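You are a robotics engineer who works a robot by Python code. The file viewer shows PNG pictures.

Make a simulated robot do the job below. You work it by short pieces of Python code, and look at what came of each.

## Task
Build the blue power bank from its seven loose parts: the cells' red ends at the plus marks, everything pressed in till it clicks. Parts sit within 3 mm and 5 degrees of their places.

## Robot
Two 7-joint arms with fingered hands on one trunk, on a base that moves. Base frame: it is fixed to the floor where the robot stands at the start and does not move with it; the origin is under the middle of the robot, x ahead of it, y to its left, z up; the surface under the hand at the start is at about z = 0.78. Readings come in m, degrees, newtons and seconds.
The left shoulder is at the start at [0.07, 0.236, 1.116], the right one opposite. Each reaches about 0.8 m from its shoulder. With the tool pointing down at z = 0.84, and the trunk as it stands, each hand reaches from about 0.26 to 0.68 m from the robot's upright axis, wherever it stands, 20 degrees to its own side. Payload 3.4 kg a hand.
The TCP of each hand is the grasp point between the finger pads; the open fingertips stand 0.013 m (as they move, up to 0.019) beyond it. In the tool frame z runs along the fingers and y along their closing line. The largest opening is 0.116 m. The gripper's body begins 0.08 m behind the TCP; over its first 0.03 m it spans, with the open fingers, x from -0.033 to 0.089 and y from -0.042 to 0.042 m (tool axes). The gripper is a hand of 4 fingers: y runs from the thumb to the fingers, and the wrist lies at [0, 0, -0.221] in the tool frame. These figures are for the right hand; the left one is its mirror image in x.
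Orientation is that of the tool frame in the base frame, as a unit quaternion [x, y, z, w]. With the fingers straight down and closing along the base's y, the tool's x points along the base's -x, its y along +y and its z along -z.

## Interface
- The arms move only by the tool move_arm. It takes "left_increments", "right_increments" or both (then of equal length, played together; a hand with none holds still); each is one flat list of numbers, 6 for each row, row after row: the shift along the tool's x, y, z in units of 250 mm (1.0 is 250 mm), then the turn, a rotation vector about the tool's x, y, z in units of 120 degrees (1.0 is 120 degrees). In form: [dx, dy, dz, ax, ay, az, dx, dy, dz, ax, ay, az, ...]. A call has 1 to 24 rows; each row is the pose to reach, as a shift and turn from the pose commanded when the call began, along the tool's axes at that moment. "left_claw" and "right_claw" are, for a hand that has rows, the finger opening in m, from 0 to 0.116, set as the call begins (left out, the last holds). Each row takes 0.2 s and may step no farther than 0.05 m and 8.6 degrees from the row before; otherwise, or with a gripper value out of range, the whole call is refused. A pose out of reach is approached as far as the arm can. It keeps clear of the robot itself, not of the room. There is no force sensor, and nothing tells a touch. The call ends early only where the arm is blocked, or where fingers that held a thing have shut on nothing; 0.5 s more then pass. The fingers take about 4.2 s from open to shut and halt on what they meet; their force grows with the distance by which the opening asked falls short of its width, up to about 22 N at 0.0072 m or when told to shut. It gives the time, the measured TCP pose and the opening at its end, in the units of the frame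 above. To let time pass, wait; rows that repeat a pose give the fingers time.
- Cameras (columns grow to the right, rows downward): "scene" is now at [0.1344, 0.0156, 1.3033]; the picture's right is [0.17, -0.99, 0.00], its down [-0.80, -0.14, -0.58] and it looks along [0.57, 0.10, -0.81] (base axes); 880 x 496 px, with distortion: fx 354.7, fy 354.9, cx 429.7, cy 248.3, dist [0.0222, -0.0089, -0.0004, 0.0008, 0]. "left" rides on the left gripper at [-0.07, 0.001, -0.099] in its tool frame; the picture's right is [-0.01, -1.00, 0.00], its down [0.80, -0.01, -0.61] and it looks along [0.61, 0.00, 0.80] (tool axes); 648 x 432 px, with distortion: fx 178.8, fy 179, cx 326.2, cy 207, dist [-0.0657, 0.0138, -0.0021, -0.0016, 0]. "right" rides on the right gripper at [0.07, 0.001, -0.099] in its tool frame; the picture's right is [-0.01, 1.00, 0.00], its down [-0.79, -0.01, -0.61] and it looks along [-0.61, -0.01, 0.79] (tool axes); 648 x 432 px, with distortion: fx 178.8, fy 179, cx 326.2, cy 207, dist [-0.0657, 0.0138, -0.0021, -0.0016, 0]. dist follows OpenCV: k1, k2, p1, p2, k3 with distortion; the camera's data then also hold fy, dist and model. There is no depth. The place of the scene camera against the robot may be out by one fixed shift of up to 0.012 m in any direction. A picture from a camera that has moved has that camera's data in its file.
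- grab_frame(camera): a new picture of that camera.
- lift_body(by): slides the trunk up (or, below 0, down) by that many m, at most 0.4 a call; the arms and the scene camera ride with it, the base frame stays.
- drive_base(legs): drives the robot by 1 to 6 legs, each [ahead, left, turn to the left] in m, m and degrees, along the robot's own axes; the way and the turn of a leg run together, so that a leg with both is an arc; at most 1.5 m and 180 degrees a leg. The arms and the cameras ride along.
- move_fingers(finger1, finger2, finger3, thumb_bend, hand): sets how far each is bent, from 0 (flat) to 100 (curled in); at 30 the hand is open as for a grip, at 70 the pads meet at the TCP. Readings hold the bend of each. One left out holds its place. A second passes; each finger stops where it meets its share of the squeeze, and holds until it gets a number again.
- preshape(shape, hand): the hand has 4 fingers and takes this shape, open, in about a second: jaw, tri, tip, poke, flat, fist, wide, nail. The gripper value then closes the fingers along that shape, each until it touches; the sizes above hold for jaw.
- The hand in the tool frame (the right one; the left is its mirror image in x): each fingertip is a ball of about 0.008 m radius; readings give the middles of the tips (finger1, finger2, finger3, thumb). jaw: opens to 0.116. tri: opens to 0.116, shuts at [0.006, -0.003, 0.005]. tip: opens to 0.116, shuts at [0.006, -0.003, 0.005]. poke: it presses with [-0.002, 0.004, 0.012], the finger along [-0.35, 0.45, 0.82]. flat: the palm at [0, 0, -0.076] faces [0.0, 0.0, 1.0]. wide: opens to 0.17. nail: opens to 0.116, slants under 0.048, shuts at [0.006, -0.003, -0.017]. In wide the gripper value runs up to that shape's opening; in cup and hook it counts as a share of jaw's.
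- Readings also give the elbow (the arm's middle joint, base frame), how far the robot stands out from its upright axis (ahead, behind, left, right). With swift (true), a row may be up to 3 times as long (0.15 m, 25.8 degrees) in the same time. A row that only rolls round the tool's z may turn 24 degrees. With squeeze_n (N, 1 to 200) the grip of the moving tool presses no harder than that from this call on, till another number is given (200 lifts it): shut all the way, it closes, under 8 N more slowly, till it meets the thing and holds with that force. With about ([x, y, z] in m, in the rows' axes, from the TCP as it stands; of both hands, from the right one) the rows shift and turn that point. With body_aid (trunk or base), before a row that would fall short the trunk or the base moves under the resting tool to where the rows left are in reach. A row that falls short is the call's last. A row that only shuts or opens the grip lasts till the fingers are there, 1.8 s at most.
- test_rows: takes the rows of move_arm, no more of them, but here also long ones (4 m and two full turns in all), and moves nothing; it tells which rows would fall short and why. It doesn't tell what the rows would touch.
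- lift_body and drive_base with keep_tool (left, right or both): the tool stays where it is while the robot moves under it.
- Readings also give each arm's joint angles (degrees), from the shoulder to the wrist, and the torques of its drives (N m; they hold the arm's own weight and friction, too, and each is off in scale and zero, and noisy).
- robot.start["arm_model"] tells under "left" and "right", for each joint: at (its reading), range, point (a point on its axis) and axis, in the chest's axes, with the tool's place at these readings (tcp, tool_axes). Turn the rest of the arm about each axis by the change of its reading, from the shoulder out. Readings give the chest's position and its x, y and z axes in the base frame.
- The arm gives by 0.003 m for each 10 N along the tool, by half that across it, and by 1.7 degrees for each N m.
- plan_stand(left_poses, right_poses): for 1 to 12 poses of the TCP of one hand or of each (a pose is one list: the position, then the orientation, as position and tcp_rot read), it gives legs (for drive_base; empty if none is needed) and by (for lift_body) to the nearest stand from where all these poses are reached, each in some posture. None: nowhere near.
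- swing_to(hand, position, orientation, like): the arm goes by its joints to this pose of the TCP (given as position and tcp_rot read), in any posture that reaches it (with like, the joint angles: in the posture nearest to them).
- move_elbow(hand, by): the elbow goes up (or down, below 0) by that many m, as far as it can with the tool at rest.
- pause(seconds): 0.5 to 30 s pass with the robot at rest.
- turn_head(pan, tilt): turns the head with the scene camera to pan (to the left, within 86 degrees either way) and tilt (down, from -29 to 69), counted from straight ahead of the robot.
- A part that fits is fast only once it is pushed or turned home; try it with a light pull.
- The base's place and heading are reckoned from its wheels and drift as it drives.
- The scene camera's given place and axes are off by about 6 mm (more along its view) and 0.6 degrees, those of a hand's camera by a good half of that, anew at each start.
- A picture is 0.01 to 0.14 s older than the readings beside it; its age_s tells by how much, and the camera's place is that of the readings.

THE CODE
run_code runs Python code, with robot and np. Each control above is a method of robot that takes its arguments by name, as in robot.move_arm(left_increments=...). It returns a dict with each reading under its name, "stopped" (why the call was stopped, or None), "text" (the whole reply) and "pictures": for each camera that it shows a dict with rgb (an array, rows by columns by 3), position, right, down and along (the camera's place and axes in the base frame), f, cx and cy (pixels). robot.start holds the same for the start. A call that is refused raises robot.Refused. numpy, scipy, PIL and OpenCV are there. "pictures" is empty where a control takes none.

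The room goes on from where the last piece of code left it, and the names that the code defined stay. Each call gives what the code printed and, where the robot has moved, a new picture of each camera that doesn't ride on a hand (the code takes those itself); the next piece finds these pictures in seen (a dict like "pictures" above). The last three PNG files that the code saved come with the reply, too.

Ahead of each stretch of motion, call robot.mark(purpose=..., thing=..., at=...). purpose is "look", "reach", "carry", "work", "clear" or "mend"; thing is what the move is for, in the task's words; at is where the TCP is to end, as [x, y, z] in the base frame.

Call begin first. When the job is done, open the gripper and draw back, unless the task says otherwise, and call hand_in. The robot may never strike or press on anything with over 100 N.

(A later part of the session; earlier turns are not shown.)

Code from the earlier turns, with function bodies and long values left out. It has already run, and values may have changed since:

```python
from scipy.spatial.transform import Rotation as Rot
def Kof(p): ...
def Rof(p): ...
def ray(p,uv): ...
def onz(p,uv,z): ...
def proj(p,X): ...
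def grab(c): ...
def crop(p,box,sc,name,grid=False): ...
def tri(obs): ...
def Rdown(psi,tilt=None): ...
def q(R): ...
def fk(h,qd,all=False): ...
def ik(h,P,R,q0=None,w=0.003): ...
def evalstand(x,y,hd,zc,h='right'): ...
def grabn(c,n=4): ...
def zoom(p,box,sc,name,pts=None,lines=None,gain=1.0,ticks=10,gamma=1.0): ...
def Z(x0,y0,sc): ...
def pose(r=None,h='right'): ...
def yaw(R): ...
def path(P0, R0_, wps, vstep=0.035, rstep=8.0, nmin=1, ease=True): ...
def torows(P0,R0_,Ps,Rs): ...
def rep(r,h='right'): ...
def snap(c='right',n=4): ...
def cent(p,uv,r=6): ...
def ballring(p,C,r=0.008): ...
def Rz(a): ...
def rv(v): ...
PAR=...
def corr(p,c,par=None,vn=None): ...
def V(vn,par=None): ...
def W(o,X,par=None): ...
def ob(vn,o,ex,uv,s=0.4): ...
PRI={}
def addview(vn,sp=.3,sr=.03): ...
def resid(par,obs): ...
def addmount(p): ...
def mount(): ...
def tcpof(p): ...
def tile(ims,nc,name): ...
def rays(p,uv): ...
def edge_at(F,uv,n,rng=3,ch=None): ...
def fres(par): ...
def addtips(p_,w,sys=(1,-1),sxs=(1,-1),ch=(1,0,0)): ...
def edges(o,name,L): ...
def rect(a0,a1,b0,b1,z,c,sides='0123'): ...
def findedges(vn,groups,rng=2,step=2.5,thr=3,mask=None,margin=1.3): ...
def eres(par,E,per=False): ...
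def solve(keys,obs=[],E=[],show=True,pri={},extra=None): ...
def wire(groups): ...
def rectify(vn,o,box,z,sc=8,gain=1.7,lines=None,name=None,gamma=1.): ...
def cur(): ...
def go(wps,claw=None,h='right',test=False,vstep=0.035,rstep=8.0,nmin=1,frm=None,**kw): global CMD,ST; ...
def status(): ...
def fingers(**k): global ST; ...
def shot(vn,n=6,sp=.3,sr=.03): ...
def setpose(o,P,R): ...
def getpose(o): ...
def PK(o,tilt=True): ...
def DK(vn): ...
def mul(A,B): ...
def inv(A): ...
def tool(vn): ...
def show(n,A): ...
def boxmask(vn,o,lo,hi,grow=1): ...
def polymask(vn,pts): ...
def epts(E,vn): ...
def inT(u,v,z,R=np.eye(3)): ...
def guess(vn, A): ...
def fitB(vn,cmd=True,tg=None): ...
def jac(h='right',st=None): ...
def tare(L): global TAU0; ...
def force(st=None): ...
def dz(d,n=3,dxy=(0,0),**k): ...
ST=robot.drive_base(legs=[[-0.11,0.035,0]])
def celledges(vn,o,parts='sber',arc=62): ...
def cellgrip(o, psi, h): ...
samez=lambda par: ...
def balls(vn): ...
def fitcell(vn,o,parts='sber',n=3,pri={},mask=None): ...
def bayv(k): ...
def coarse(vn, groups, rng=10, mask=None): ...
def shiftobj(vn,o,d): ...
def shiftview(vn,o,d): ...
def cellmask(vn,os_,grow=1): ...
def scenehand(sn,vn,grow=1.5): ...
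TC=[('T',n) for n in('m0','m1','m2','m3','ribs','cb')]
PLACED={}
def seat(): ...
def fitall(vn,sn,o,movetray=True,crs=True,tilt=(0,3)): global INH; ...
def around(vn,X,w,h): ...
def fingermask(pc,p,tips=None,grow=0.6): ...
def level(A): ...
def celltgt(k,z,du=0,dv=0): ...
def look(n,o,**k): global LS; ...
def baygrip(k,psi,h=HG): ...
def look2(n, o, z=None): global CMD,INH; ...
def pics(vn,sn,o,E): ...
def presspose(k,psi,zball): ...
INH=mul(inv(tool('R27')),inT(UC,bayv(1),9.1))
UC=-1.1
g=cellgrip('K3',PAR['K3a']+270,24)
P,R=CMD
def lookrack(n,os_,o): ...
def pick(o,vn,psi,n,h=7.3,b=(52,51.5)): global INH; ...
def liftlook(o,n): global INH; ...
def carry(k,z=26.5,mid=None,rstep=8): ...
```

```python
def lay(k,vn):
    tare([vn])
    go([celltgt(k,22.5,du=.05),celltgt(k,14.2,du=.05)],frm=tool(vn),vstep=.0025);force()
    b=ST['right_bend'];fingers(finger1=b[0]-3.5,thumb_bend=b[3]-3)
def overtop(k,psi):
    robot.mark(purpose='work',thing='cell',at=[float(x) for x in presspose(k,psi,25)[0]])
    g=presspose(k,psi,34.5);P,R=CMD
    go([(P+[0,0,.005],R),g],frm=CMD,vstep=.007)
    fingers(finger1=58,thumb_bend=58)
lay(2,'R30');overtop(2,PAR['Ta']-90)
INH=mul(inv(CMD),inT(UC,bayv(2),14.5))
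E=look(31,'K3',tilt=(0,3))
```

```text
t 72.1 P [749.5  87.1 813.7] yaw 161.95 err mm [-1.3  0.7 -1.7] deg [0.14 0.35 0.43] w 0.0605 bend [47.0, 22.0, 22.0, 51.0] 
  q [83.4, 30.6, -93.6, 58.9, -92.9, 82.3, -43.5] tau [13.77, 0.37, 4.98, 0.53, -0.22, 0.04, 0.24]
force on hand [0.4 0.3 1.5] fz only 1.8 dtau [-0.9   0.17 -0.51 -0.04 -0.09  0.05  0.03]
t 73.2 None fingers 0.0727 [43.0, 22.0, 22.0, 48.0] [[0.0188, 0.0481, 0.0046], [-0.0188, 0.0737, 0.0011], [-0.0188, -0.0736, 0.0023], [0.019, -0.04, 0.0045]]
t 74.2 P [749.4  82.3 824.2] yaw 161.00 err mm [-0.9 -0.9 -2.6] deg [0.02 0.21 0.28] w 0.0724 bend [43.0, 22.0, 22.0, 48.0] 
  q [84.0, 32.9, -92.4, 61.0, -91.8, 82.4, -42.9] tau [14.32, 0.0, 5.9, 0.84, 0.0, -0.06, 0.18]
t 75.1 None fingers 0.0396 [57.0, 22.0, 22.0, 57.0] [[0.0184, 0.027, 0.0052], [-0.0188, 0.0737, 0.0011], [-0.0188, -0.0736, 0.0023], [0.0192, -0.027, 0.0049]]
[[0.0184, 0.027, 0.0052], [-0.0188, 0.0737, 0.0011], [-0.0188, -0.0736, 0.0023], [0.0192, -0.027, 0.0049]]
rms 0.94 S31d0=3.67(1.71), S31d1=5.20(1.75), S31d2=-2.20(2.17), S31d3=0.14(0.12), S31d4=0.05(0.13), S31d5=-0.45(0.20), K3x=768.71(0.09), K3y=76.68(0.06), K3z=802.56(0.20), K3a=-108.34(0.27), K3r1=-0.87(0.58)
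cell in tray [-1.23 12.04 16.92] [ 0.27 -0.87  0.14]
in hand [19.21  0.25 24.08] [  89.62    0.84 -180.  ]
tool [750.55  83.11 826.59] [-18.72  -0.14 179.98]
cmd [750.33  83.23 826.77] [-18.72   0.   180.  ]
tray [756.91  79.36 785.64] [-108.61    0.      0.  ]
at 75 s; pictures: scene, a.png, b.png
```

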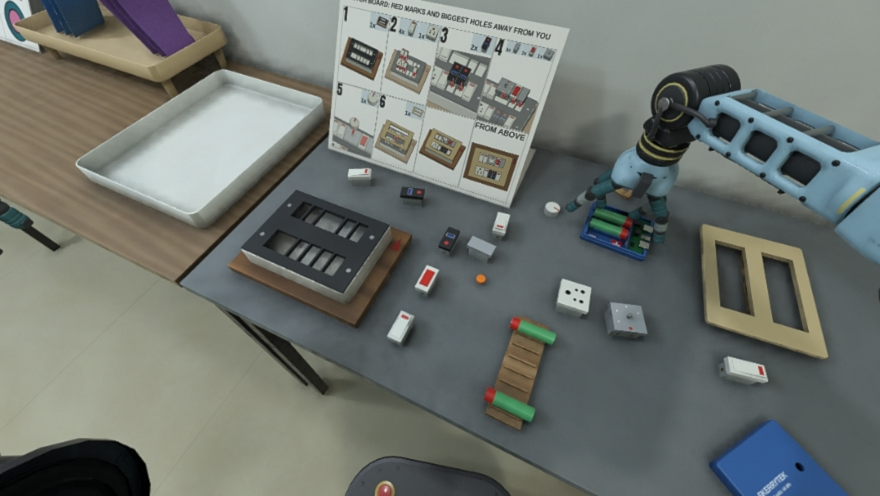

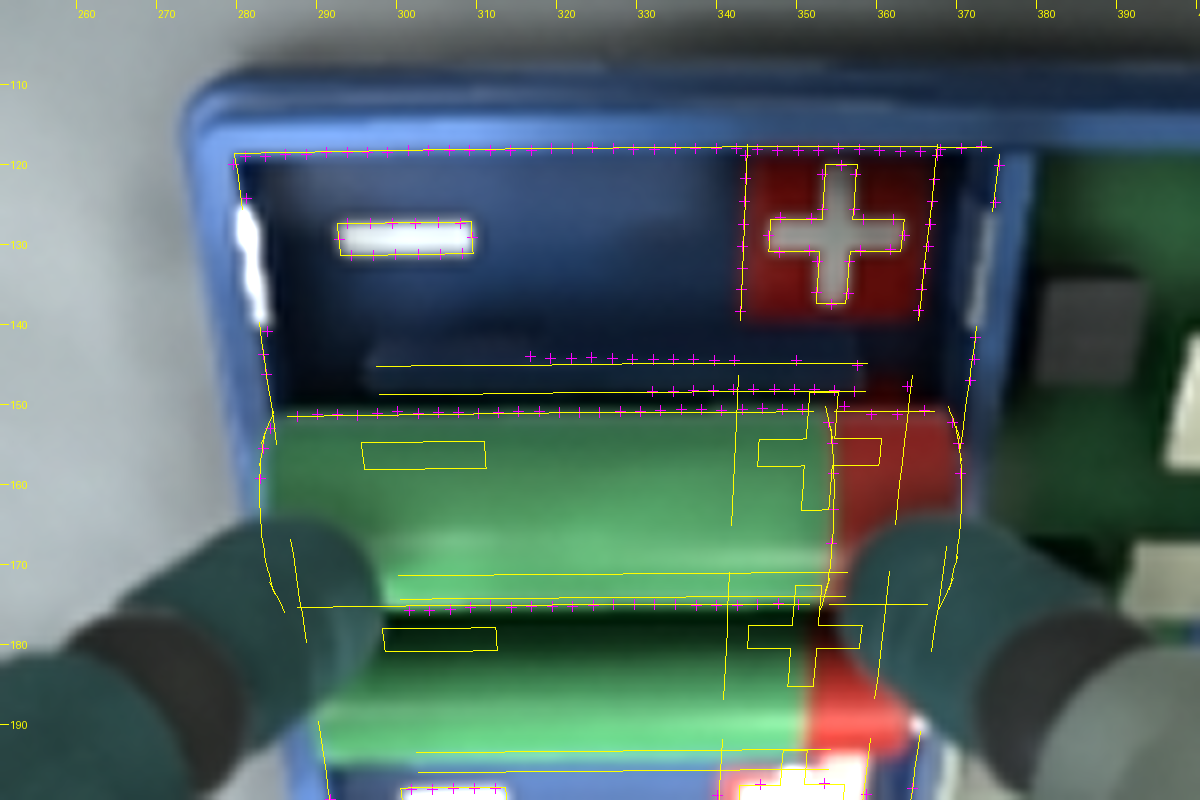

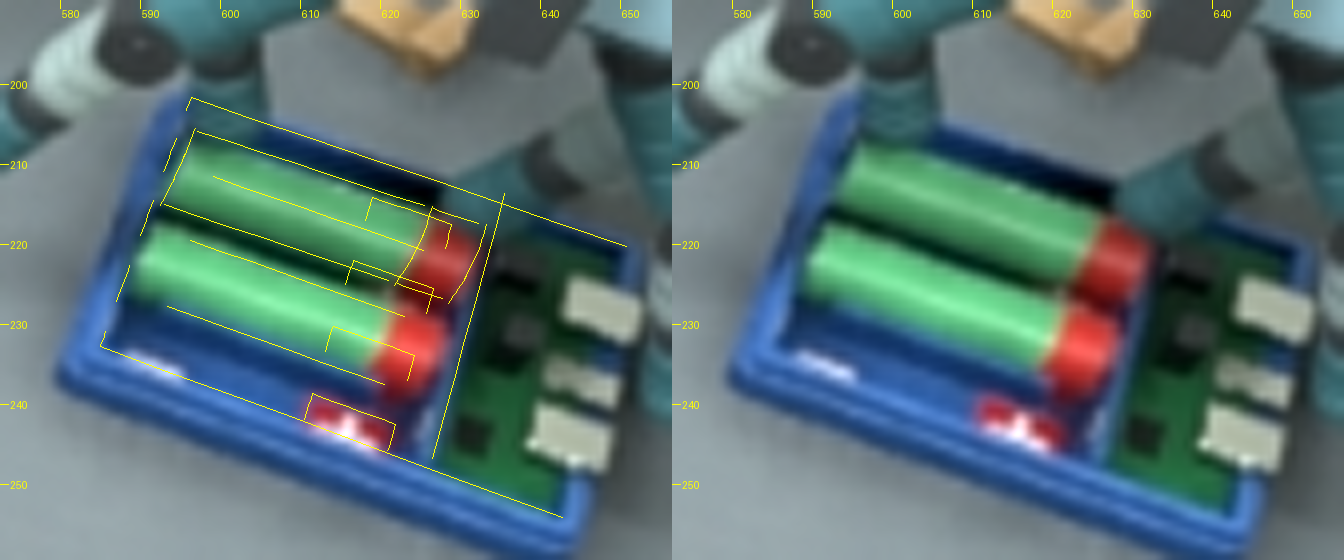

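```python
tare(['R30','R31'])
dz(-20.3,8);force();print(ST['right_fingertips'])
robot.mark(purpose='clear',thing='cell',at=[float(x) for x in CMD[0]+[0,0,.035]])
dz(35,4)
INH=mul(inv(CMD),inT(UC,bayv(2),9.1))
E=look(32,'K3',tilt=(0,3))
```

```text
t 77.3 P [748.3  85.6 815.2] yaw 161.20 err mm [-2.   2.3  8.7] deg [0.36 1.28 0.08] w 0.0385 bend [57.0, 22.0, 22.0, 59.0] 
  q [82.8, 32.7, -92.6, 60.8, -92.6, 80.3, -43.1] tau [2.99, -0.56, -0.52, 0.61, 0.2, -0.37, 0.4]
force on hand [-0.3 -0.7 22.4] fz only 22.0 dtau [-11.68  -0.42  -6.08   0.04   0.3   -0.36   0.2 ]
[[0.0184, 0.0275, 0.0066], [-0.0188, 0.0737, 0.0011], [-0.0188, -0.0736, 0.0023], [0.0204, -0.0267, 0.006]]
t 78.6 P [749.5  83.8 842.5] yaw 160.94 err mm [-0.8  0.6  1. ] deg [0.11 0.22 0.34] w 0.0387 bend [57.0, 22.0, 22.0, 57.0] 
  q [85.4, 33.3, -91.7, 61.8, -91.5, 84.2, -42.6] tau [15.06, 0.13, 5.85, 0.46, -0.01, 0.08, 0.17]
[[0.0194, 0.0275, 0.005], [-0.0188, 0.0737, 0.0011], [-0.0188, -0.0736, 0.0023], [0.0176, -0.0262, 0.0032]]
rms 0.95 S32d0=4.35(1.65), S32d1=6.38(1.58), S32d2=-0.75(2.17), S32d3=0.20(0.13), S32d4=0.06(0.12), S32d5=-0.51(0.13), K3x=770.08(0.08), K3y=76.74(0.05), K3z=794.05(0.18), K3a=-109.87(0.22), K3r1=-0.14(0.49)
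cell in tray [-1.06 10.78  8.66] [ 0.44 -0.14  0.03]
in hand [20.71 -0.25 47.4 ] [ 91.15   0.12 180.  ]
tool [750.36  83.17 841.43] [-18.72  -0.03 179.98]
cmd [750.33  83.23 841.47] [-18.72   0.   180.  ]
tray [759.59  79.49 785.39] [-110.32    0.      0.  ]
at 79 s; pictures: scene, a.png, b.png
```

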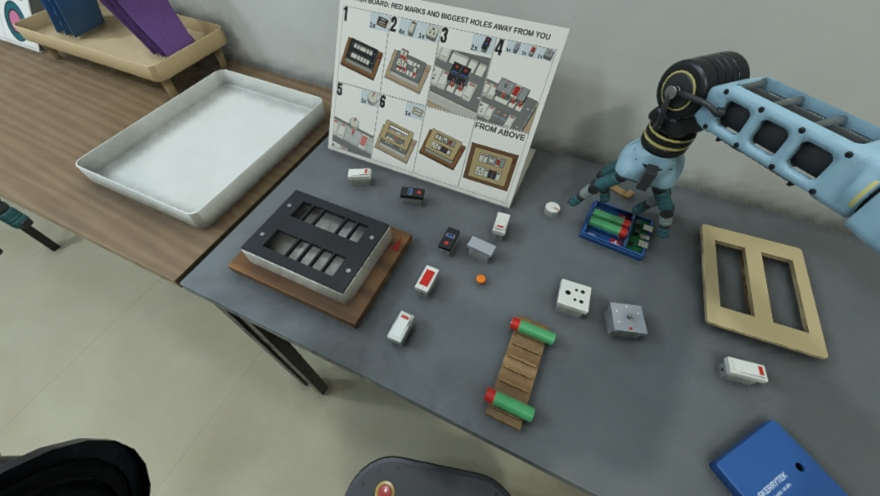

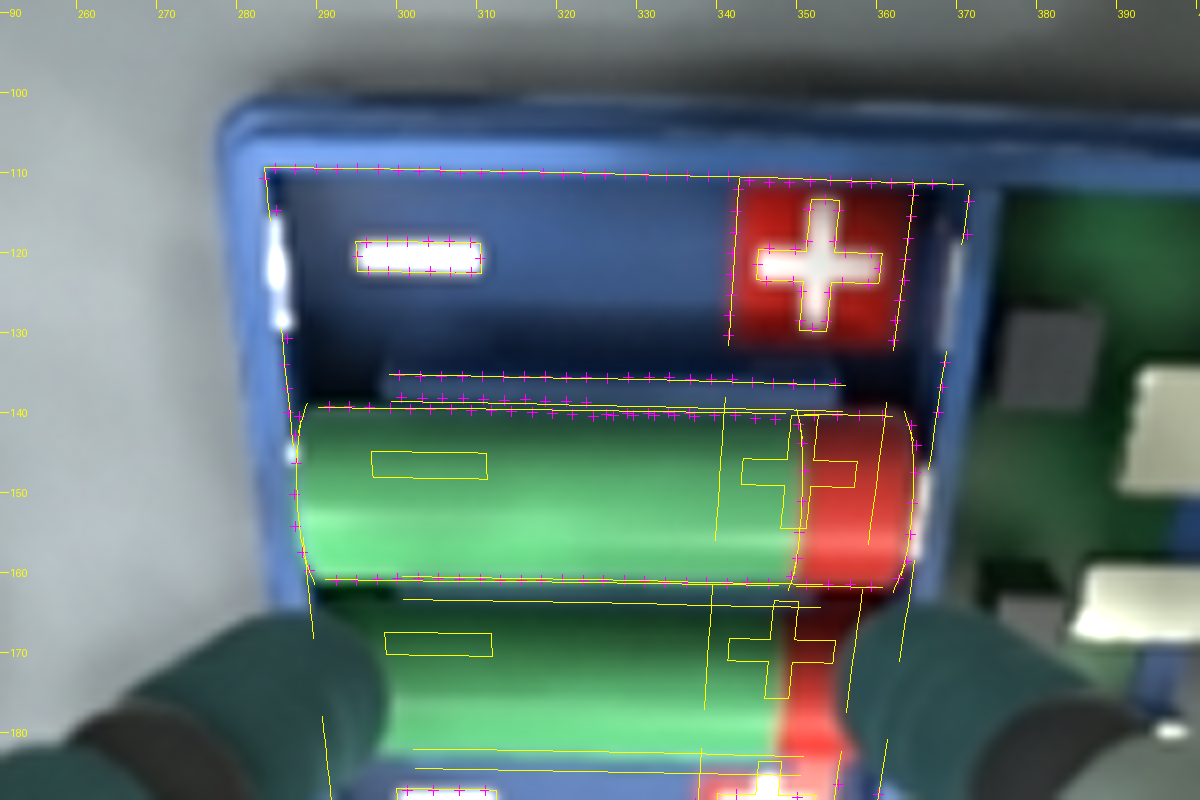

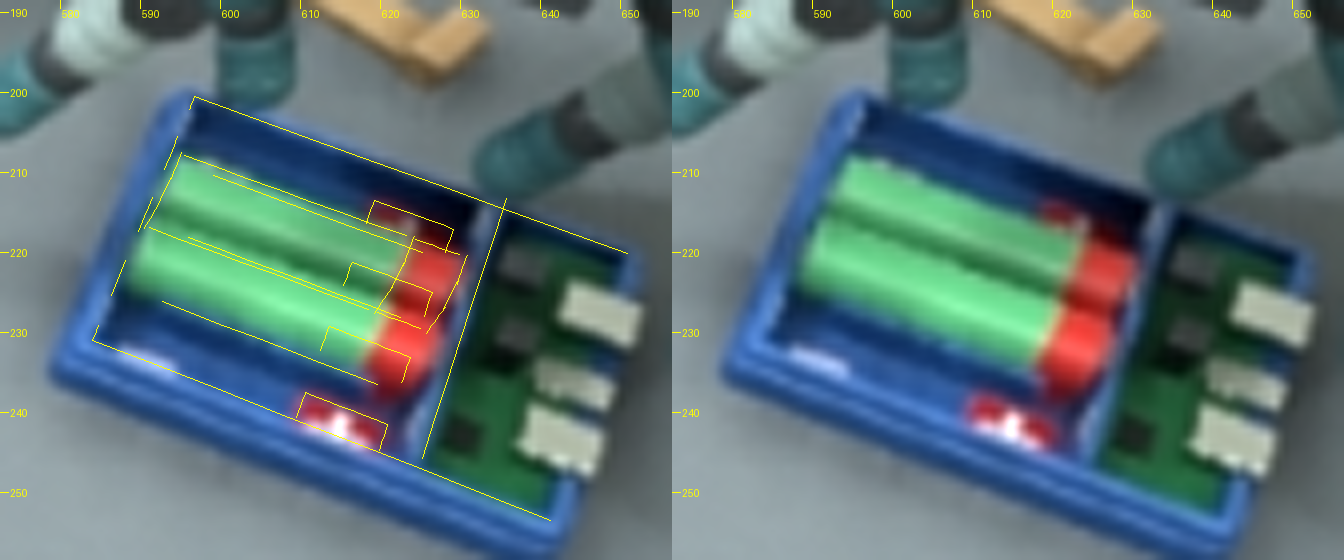

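```python
PLACED['K3']=2
def reach(o,psi,turn=0):
    g=cellgrip(o,psi,22);robot.mark(purpose='reach',thing='cell',at=[float(x) for x in cellgrip(o,psi,7)[0]])
    fingers(finger1=43,thumb_bend=43)
    P,R=CMD;y0=yaw(R)
    wps=[(P*.6+g[0]*.4+[0,0,.028],Rdown(y0+turn*.45) if turn else g[1]),(g[0]+[.012,-.006,.018],Rdown(y0+turn*.93) if turn else g[1]),g]
    t=go(wps,frm=CMD,test=True);assert 'every row' in t['text']
    go(wps,frm=CMD,rstep=8.4)
reach('K4',PAR['K4a']+90)
lookrack(33,['K4'],'K4')
```

```text
t 79.6 None fingers 0.0786 [43.0, 22.0, 22.0, 43.0] [[0.0193, 0.0467, 0.0048], [-0.0188, 0.0737, 0.0011], [-0.0188, -0.0736, 0.0023], [0.0178, -0.0475, 0.0046]]
13 rows: every row is in reach
right fingertips at the last pose, as now bent (base frame): [[0.403, 0.21, 0.818], [0.36, 0.194, 0.822], [0.398, 0.336, 0.821], [0.427, 0.301, 0.818]]
t 82.9 P [394.3 256.6 822.5] yaw 164.60 err mm [-0.8  1.6 -5.4] deg [0.26 0.22 0.48] w 0.0791 bend [43.0, 22.0, 22.0, 43.0] 
  q [81.3, 34.3, -101.2, 141.8, -107.5, 85.7, 33.9] tau [8.7, -1.01, 4.74, 2.09, -0.05, -0.01, 0.21]
[[0.0193, 0.0467, 0.0048], [-0.0188, 0.0737, 0.0011], [-0.0188, -0.0736, 0.0023], [0.0178, -0.0475, 0.0046]]
rms 0.45 K4x=413.94(0.09), K4y=249.46(0.05), K4z=803.53(0.19), K4a=74.71(0.15)
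cell in tool [19.71  0.5  24.32] [-89.63   0.   180.  ]
at 83 s; pictures: scene, a.png
```

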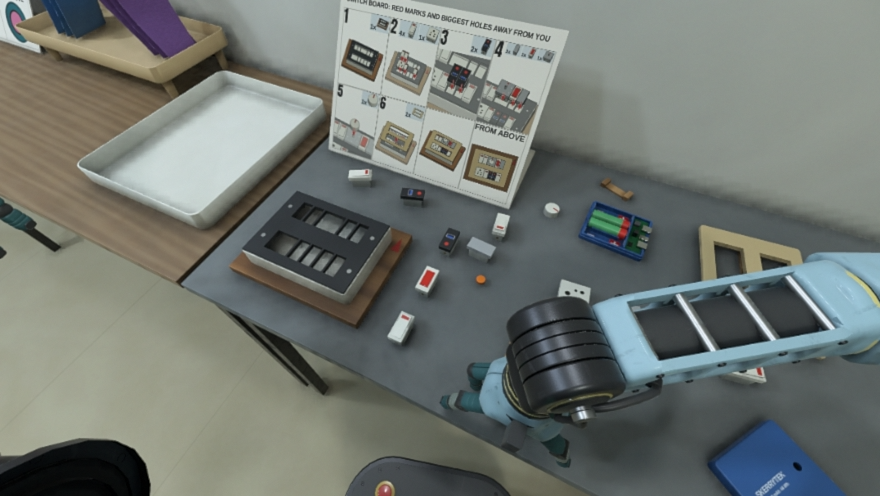

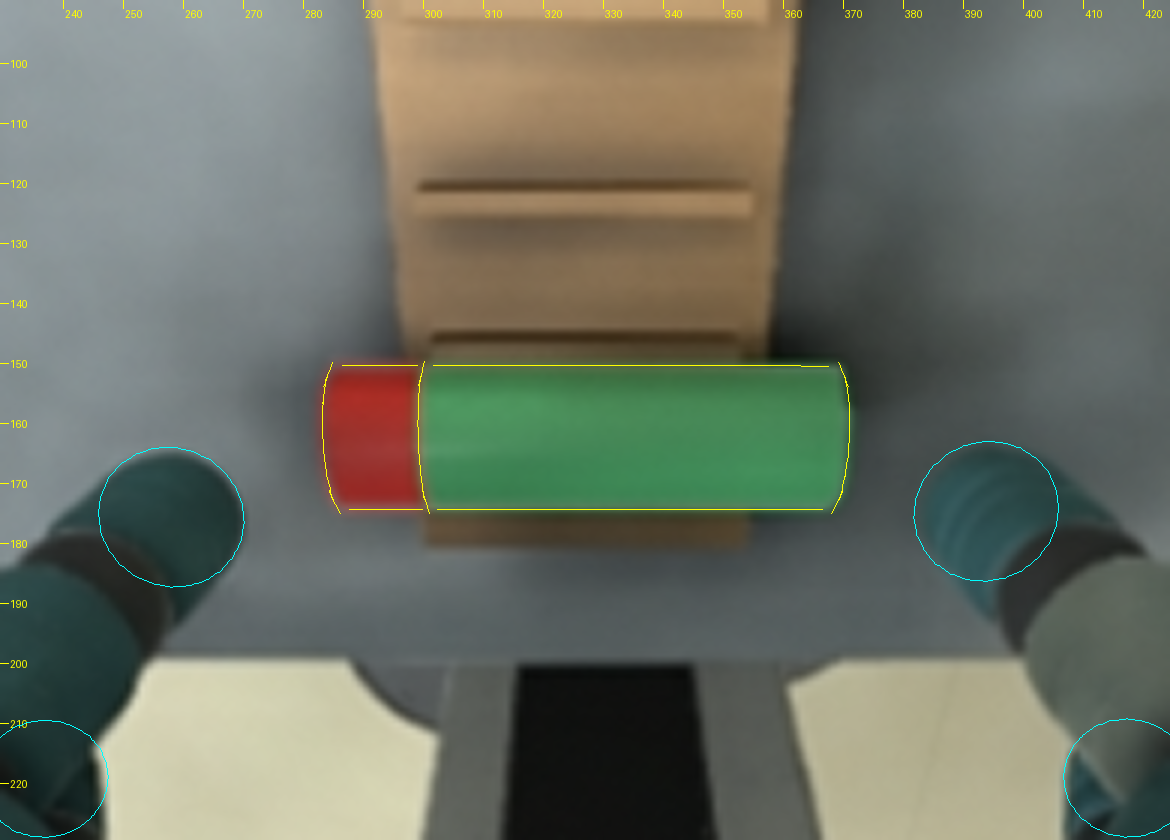

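```python
pick('K4','R33',PAR['K4a']+90,34,h=6.8,b=(52,50.5))
robot.mark(purpose='carry',thing='cell',at=[float(x) for x in celltgt(0,15)[0]])
liftlook('K4',34)
show('tgt',celltgt(0,29))
```

```text
t 83.8 P [394.6 257.2 809.9] yaw 164.67 err mm [-1.   2.7 -5.4] deg [0.06 0.29 0.04] w 0.0791 bend [43.0, 22.0, 22.0, 43.0] 
  q [80.2, 34.1, -102.9, 140.7, -109.8, 84.8, 33.5] tau [8.14, -1.02, 4.73, 2.01, -0.16, 0.0, 0.24]
t 85.8 None fingers 0.0611 [48.0, 22.0, 22.0, 52.0] [[0.0201, 0.0393, 0.0044], [-0.0188, 0.0737, 0.0011], [-0.0188, -0.0736, 0.0023], [0.0185, -0.0364, 0.0056]]
t 86.7 P [393.6 256.4 822.5] yaw 164.54 err mm [-2.   1.9 -4.9] deg [0.15 0.14 0.17] w 0.0611 bend [48.0, 22.0, 22.0, 52.0] 
  q [81.2, 34.4, -101.1, 141.7, -107.5, 85.7, 33.7] tau [8.96, -1.05, 5.22, 1.95, -0.02, 0.09, 0.2]
[[ 0.0185  0.0397  0.0049]
 [ 0.0185 -0.0364  0.0056]]
rms 0.37 K4x=413.39(0.11), K4y=247.33(0.08), K4z=813.82(0.27), K4a=74.38(0.34), K4r1=1.56(0.69)
in hand [19.04  2.2  13.51] [ -89.67   -1.56 -180.  ]
tgt [745.97  83.87 827.95] [ 160.01   -0.01 -178.44]
at 87 s; pictures: scene, a.png
```

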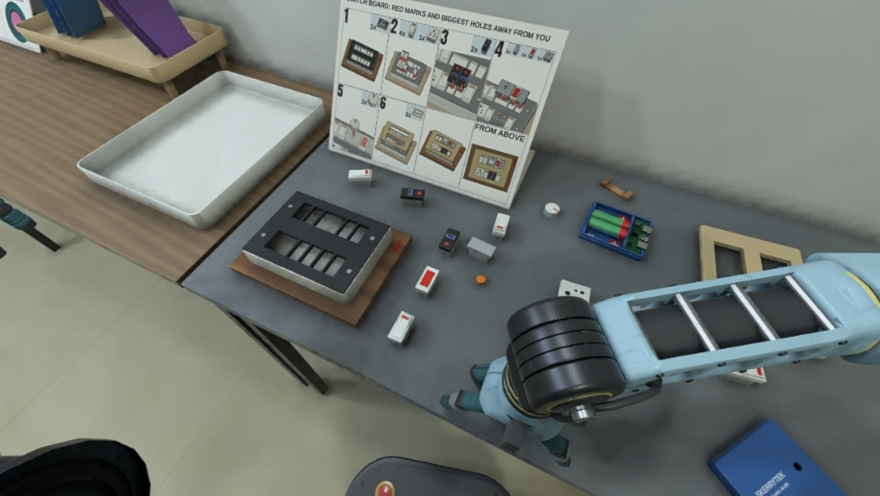

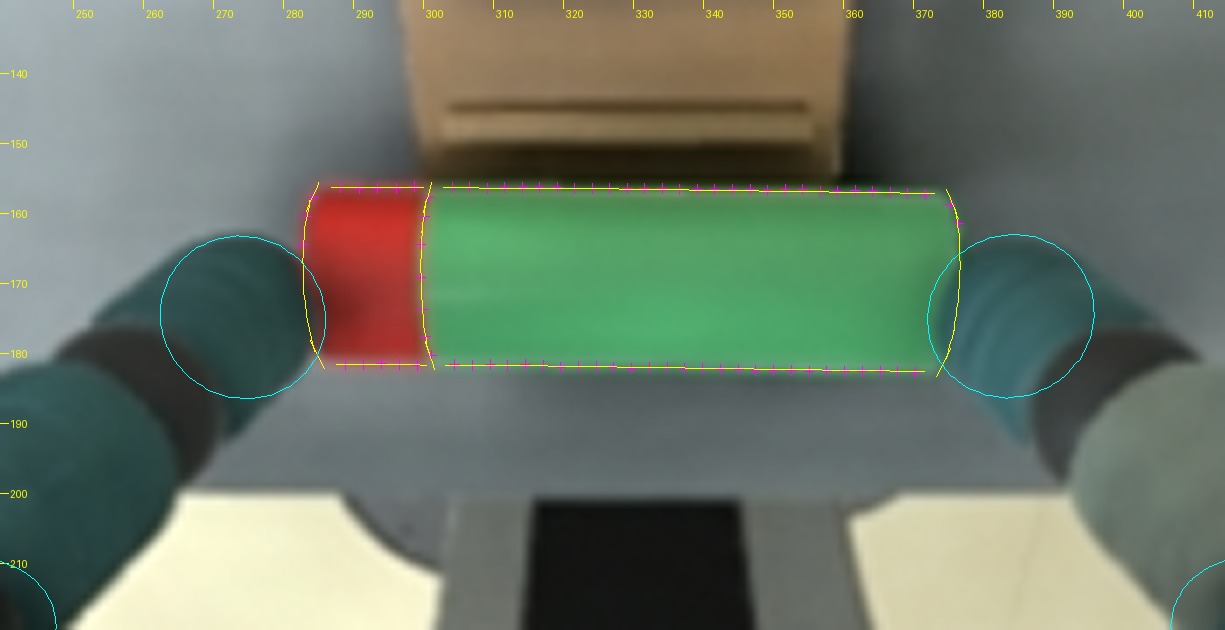

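```python
def carry(k,z=28,mid=None,rstep=8.4):
    tgt=celltgt(k,z);P,R=CMD;y0=yaw(R)
    wps=[(P*.9+tgt[0]*.1+[0,0,.026],Rdown(y0+mid*.12)),(P*.5+tgt[0]*.5+[0,0,.038],Rdown(y0+mid*.55)),(P*.08+tgt[0]*.92+[0,0,.02],Rdown(y0+mid*.92)),tgt]
    t=go(wps,frm=CMD,test=True,rstep=rstep);assert 'every row' in t['text']
    go(wps,frm=CMD,rstep=rstep)
carry(0,30,mid=-184.7)
E=look(35,'K4')
```

```text
23 rows: right hand would fall short: row 22, 23 (row 22: joint 7 at its end (1 is at the shoulder); short by 0.003 m and 50.0 degrees; another posture of the arm reaches the last pose; with body_aid the robot looks for a place from which the rows are in reach)
right fingertips at the last pose, as now bent (base frame): [[0.743, 0.131, 0.82], [0.79, 0.149, 0.823], [0.739, 0.011, 0.826], [0.717, 0.06, 0.821]]
Traceback (most recent call last):
  File "code60", line 7, in <module>
    carry(0,30,mid=-184.7)
    ~~~~~^^^^^^^^^^^^^^^^^
  File "code60", line 5, in carry
    t=go(wps,frm=CMD,test=True,rstep=rstep);assert 'every row' in t['text']
                                                   ^^^^^^^^^^^^^^^^^^^^^^^^
AssertionError
at 87 s; pictures: scene
```

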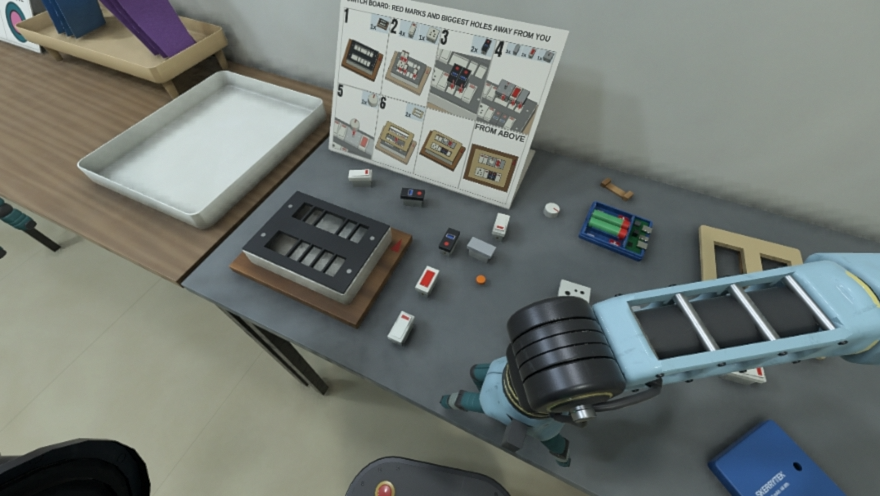

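```python
def torows(P0,R0_,Ps,Rs):
    out=[];prev=np.zeros(3)
    for P,R in zip(Ps,Rs):
        v=np.degrees(Rot.from_matrix(R0_.T@R).as_rotvec());n=np.linalg.norm(v)
        if n>1e-6:
            w=v*(1-360/n)
            if np.linalg.norm(w-prev)<np.linalg.norm(v-prev): v=w
        prev=v;out+=[float(x) for x in np.r_[R0_.T@(P-P0)/0.25,v/120]]
    return out
carry(0,30,mid=-184.7)
E=look(35,'K4')
```

```text
23 rows: every row is in reach
right fingertips at the last pose, as now bent (base frame): [[0.743, 0.131, 0.82], [0.79, 0.149, 0.823], [0.739, 0.011, 0.826], [0.717, 0.06, 0.821]]
t 91.7 P [747.3  87.1 825.2] yaw -20.42 err mm [ 1.3  3.2 -3.7] deg [-0.03 -0.29  0.43] w 0.0608 bend [48.0, 22.0, 22.0, 52.0] 
  q [80.6, 32.8, -86.8, 62.1, -97.4, 85.5, 139.6] tau [14.29, 0.2, 5.55, 0.94, -0.09, 0.04, 0.19]
[[0.0185, 0.0397, 0.0049], [-0.0188, 0.0737, 0.0011], [-0.0188, -0.0736, 0.0023], [0.0185, -0.0364, 0.0056]]
rms 1.32 S35d0=2.71(1.62), S35d1=6.65(1.54), S35d2=-1.91(2.28), S35d3=0.26(0.13), S35d4=0.09(0.12), S35d5=-0.58(0.13), K4x=729.05(0.12), K4y=91.64(0.11), K4z=813.94(0.29), K4a=-110.16(0.34), K4r1=-0.41(0.65)
cell in tray [  0.84 -31.68  26.33] [ 0.04 -0.41  0.1 ]
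in hand [18.76  2.01 15.06] [ -89.83   -1.2  -180.  ]
tool [746.11  83.73 829.08] [ 160.01    0.09 -178.39]
cmd [745.97  83.87 828.95] [ 160.01   -0.01 -178.44]
tray [759.07  81.48 787.61] [-110.21    0.      0.  ]
at 92 s; pictures: scene, a.png, b.png
```

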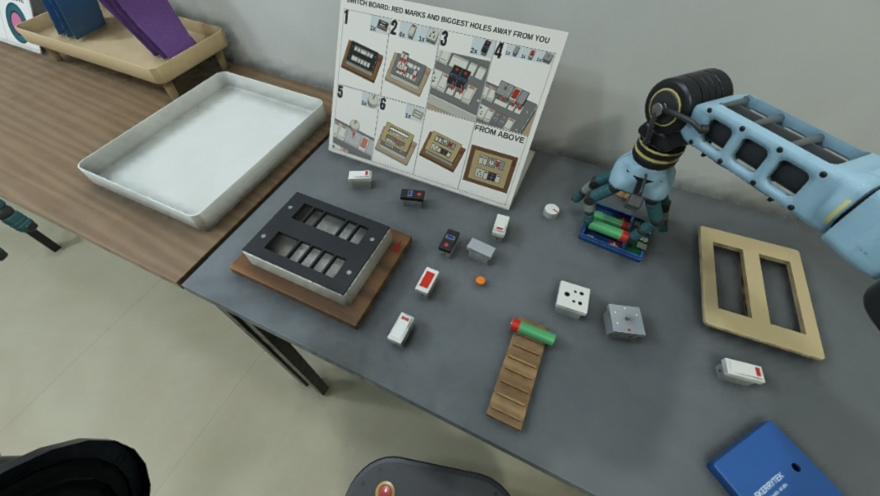

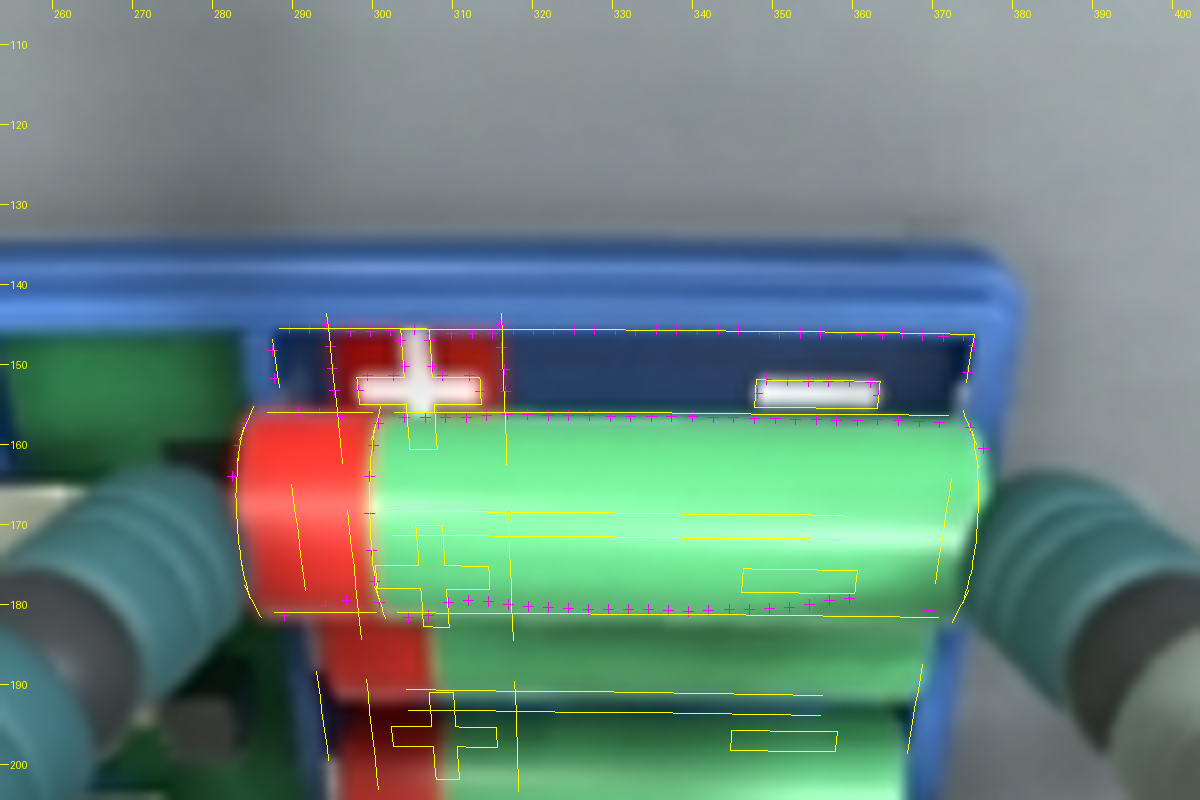

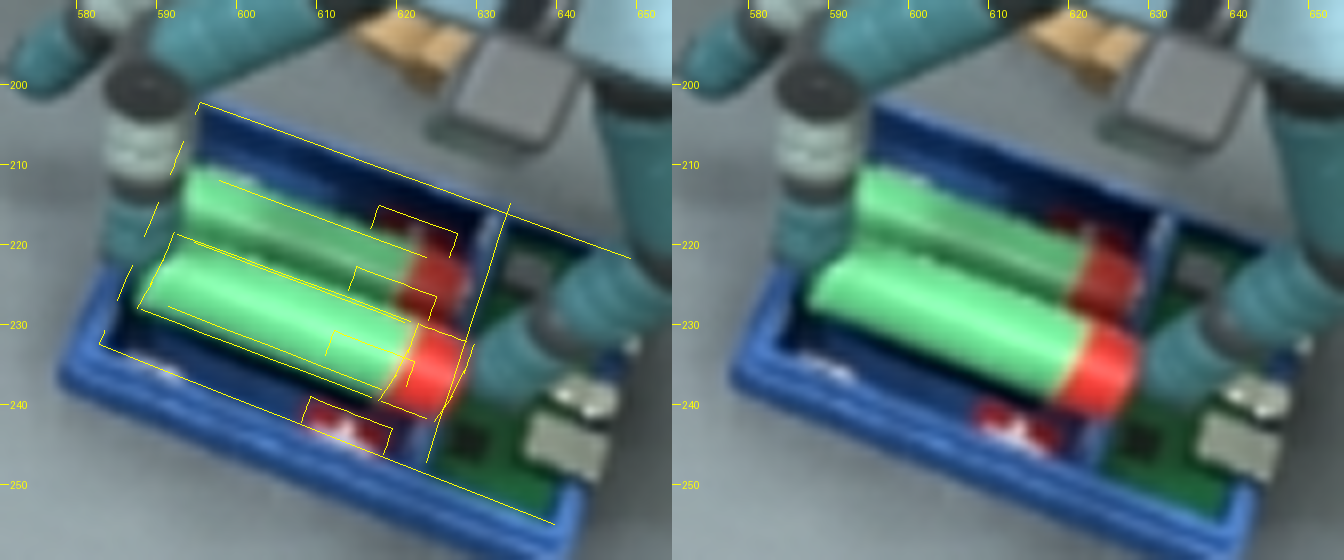

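```python
INH=(np.array([19.04,2.2,13.6])/1000,INH[1])
TC=[('T',n) for n in('m0','m1','m2','m3','ribs','cb','bay2','usb')]
def fittray(vn,o,movetray=False):
    for it in range(3):
        setpose(o,*mul(tool(vn),INH));seat()
        E1=findedges(vn,TC,2,mask=cellmask(vn,[o]+list(PLACED),1),thr=2)
        solve((['Tx','Ty','Tz','Ta'] if movetray else [])+DK(vn),[],E1,show=it==2)
    setpose(o,*mul(tool(vn),INH));seat()
    show('cell in tray',mul(inv(getpose('T')),getpose(o)));show('tool',tool(vn));show('cmd',CMD)
    zoom(V(vn),around(vn,W(o,[10,0,0]),85,50),8,'a.png',gain=1.4,lines=wire(TC+celledges(vn,o)),pts=epts(E1,vn))
fittray('R35','K4',True)
go([celltgt(0,23)],frm=tool('R35'),vstep=.002)
shot('R36');PRI.update(guess('R36',CMD));fittray('R36','K4')
```

```text
rms 1.15 Tx=759.63(1.05), Ty=81.35(1.04), Tz=788.19(1.07), Ta=249.84(0.12), R35d0=-4.09(1.00), R35d1=2.82(1.00), R35d2=-2.91(1.00), R35d3=-0.06(0.14), R35d4=0.23(0.09), R35d5=-0.36(0.10)
cell in tray [  0.59 -32.    27.46] [-0.   -0.37  0.36]
tool [746.59  83.63 829.43] [ 160.02    0.35 -178.43]
cmd [745.97  83.87 828.95] [ 160.01   -0.01 -178.44]
t 92.8 P [747.7  89.  821.3] yaw -20.34 err mm [ 1.7  3.4 -3.6] deg [-0.07 -0.18  0.36] w 0.0608 bend [48.0, 22.0, 22.0, 52.0] 
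  q [80.1, 32.5, -86.7, 61.8, -97.3, 84.9, 139.5] tau [14.29, -0.42, 5.77, 0.74, -0.08, -0.01, 0.17]
rms 1.26 R36d0=-3.48(0.25), R36d1=2.35(0.35), R36d2=-3.47(0.19), R36d3=-0.01(0.12), R36d4=0.17(0.08), R36d5=-0.33(0.05)
cell in tray [ -1.89 -33.12  23.63] [0.01 0.01 0.19]
tool [746.4   86.25 825.53] [ 160.02    0.18 -178.81]
cmd [745.95  85.57 824.83] [ 160.01   -0.01 -178.8 ]
at 93 s; pictures: scene, a.png
```

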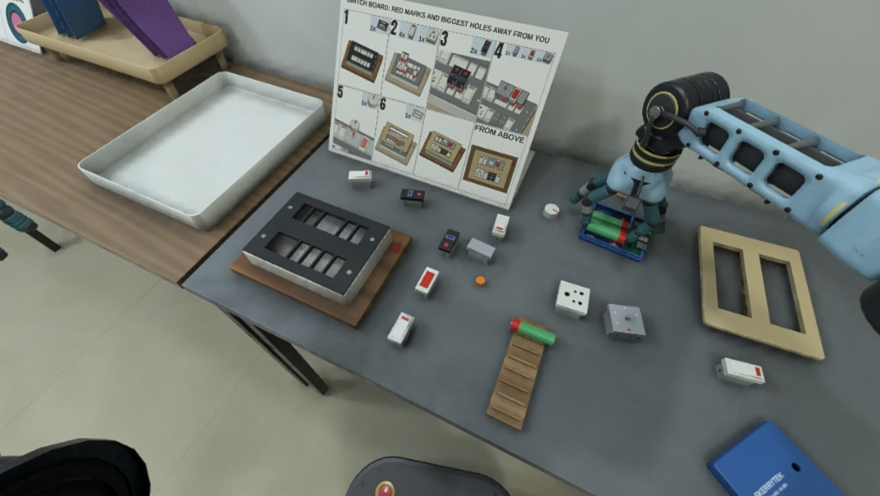

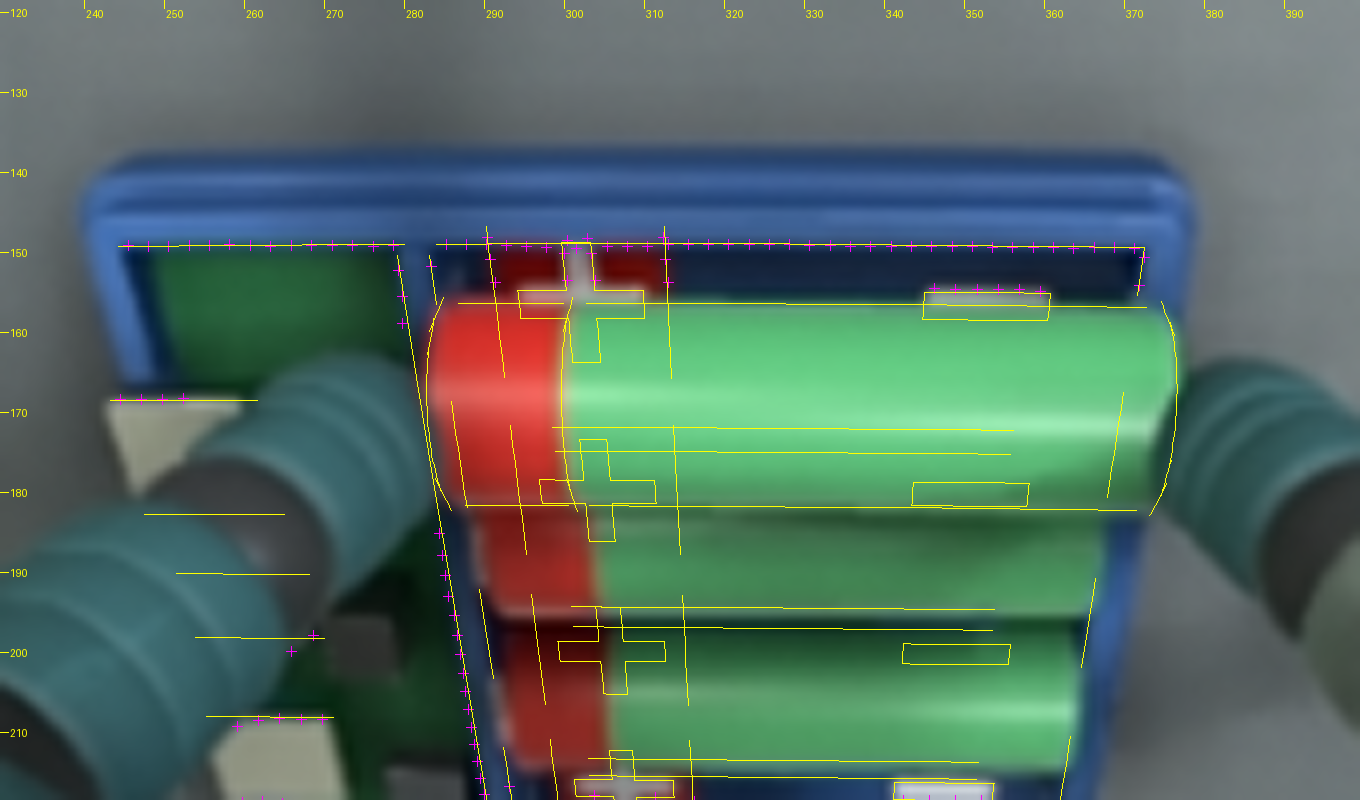

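```python
lay(0,'R36');overtop(0,PAR['Ta']-270)
INH=mul(inv(CMD),inT(UC,bayv(0),15))
E=look(37,'K4',tilt=(0,3))
zoom(V('R37'),(240,125,400,225),8,'c.png',gain=1.4)
```

```text
t 94.2 P [745.8  88.3 813.1] yaw -20.35 err mm [-0.1  2.7 -3. ] deg [-0.07  0.64  0.36] w 0.061 bend [48.0, 22.0, 22.0, 52.0] 
  q [79.2, 32.0, -86.8, 60.3, -97.0, 84.3, 138.6] tau [12.91, -0.83, 5.02, 1.09, 0.15, -0.02, 0.18]
force on hand [ 2.  -0.6  1.7] fz only 2.6 dtau [-1.38 -0.41 -0.75  0.35  0.23 -0.01  0.01]
t 95.5 None fingers 0.0707 [44.0, 22.0, 22.0, 49.0] [[0.0189, 0.0458, 0.0053], [-0.0188, 0.0737, 0.0011], [-0.0188, -0.0736, 0.0023], [0.0179, -0.0386, 0.0053]]
t 96.6 P [747.5  90.6 823.9] yaw -20.40 err mm [ 0.9  3.3 -3.8] deg [-0.07  0.21  0.24] w 0.0707 bend [44.0, 22.0, 22.0, 49.0] 
  q [79.9, 33.1, -86.0, 61.9, -96.5, 84.6, 138.9] tau [14.67, -0.49, 5.74, 0.92, -0.03, 0.07, 0.18]
t 97.5 None fingers 0.0401 [56.0, 22.0, 22.0, 57.0] [[0.0185, 0.0278, 0.005], [-0.0188, 0.0737, 0.0011], [-0.0188, -0.0736, 0.0023], [0.0181, -0.0273, 0.0053]]
[[0.0185, 0.0278, 0.005], [-0.0188, 0.0737, 0.0011], [-0.0188, -0.0736, 0.0023], [0.0181, -0.0273, 0.0053]]
rms 0.86 S37d0=3.73(1.59), S37d1=5.79(1.57), S37d2=-0.54(2.16), S37d3=0.32(0.12), S37d4=0.06(0.12), S37d5=-0.50(0.13), K4x=727.56(0.10), K4y=94.70(0.07), K4z=803.76(0.24), K4a=-111.34(0.32), K4r1=-0.66(0.71)
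cell in tray [ -1.28 -33.6   15.1 ] [-1.22 -0.66  0.08]
in hand [20.54  0.45 24.  ] [-88.82   0.62 180.  ]
tool [746.66  87.22 827.8 ] [ 159.84    0.08 -179.97]
cmd [746.55  87.33 827.69] [159.84   0.   180.  ]
tray [758.67  81.94 788.67] [-110.11    0.      0.  ]
at 98 s; pictures: scene, a.png, b.png, c.png
```

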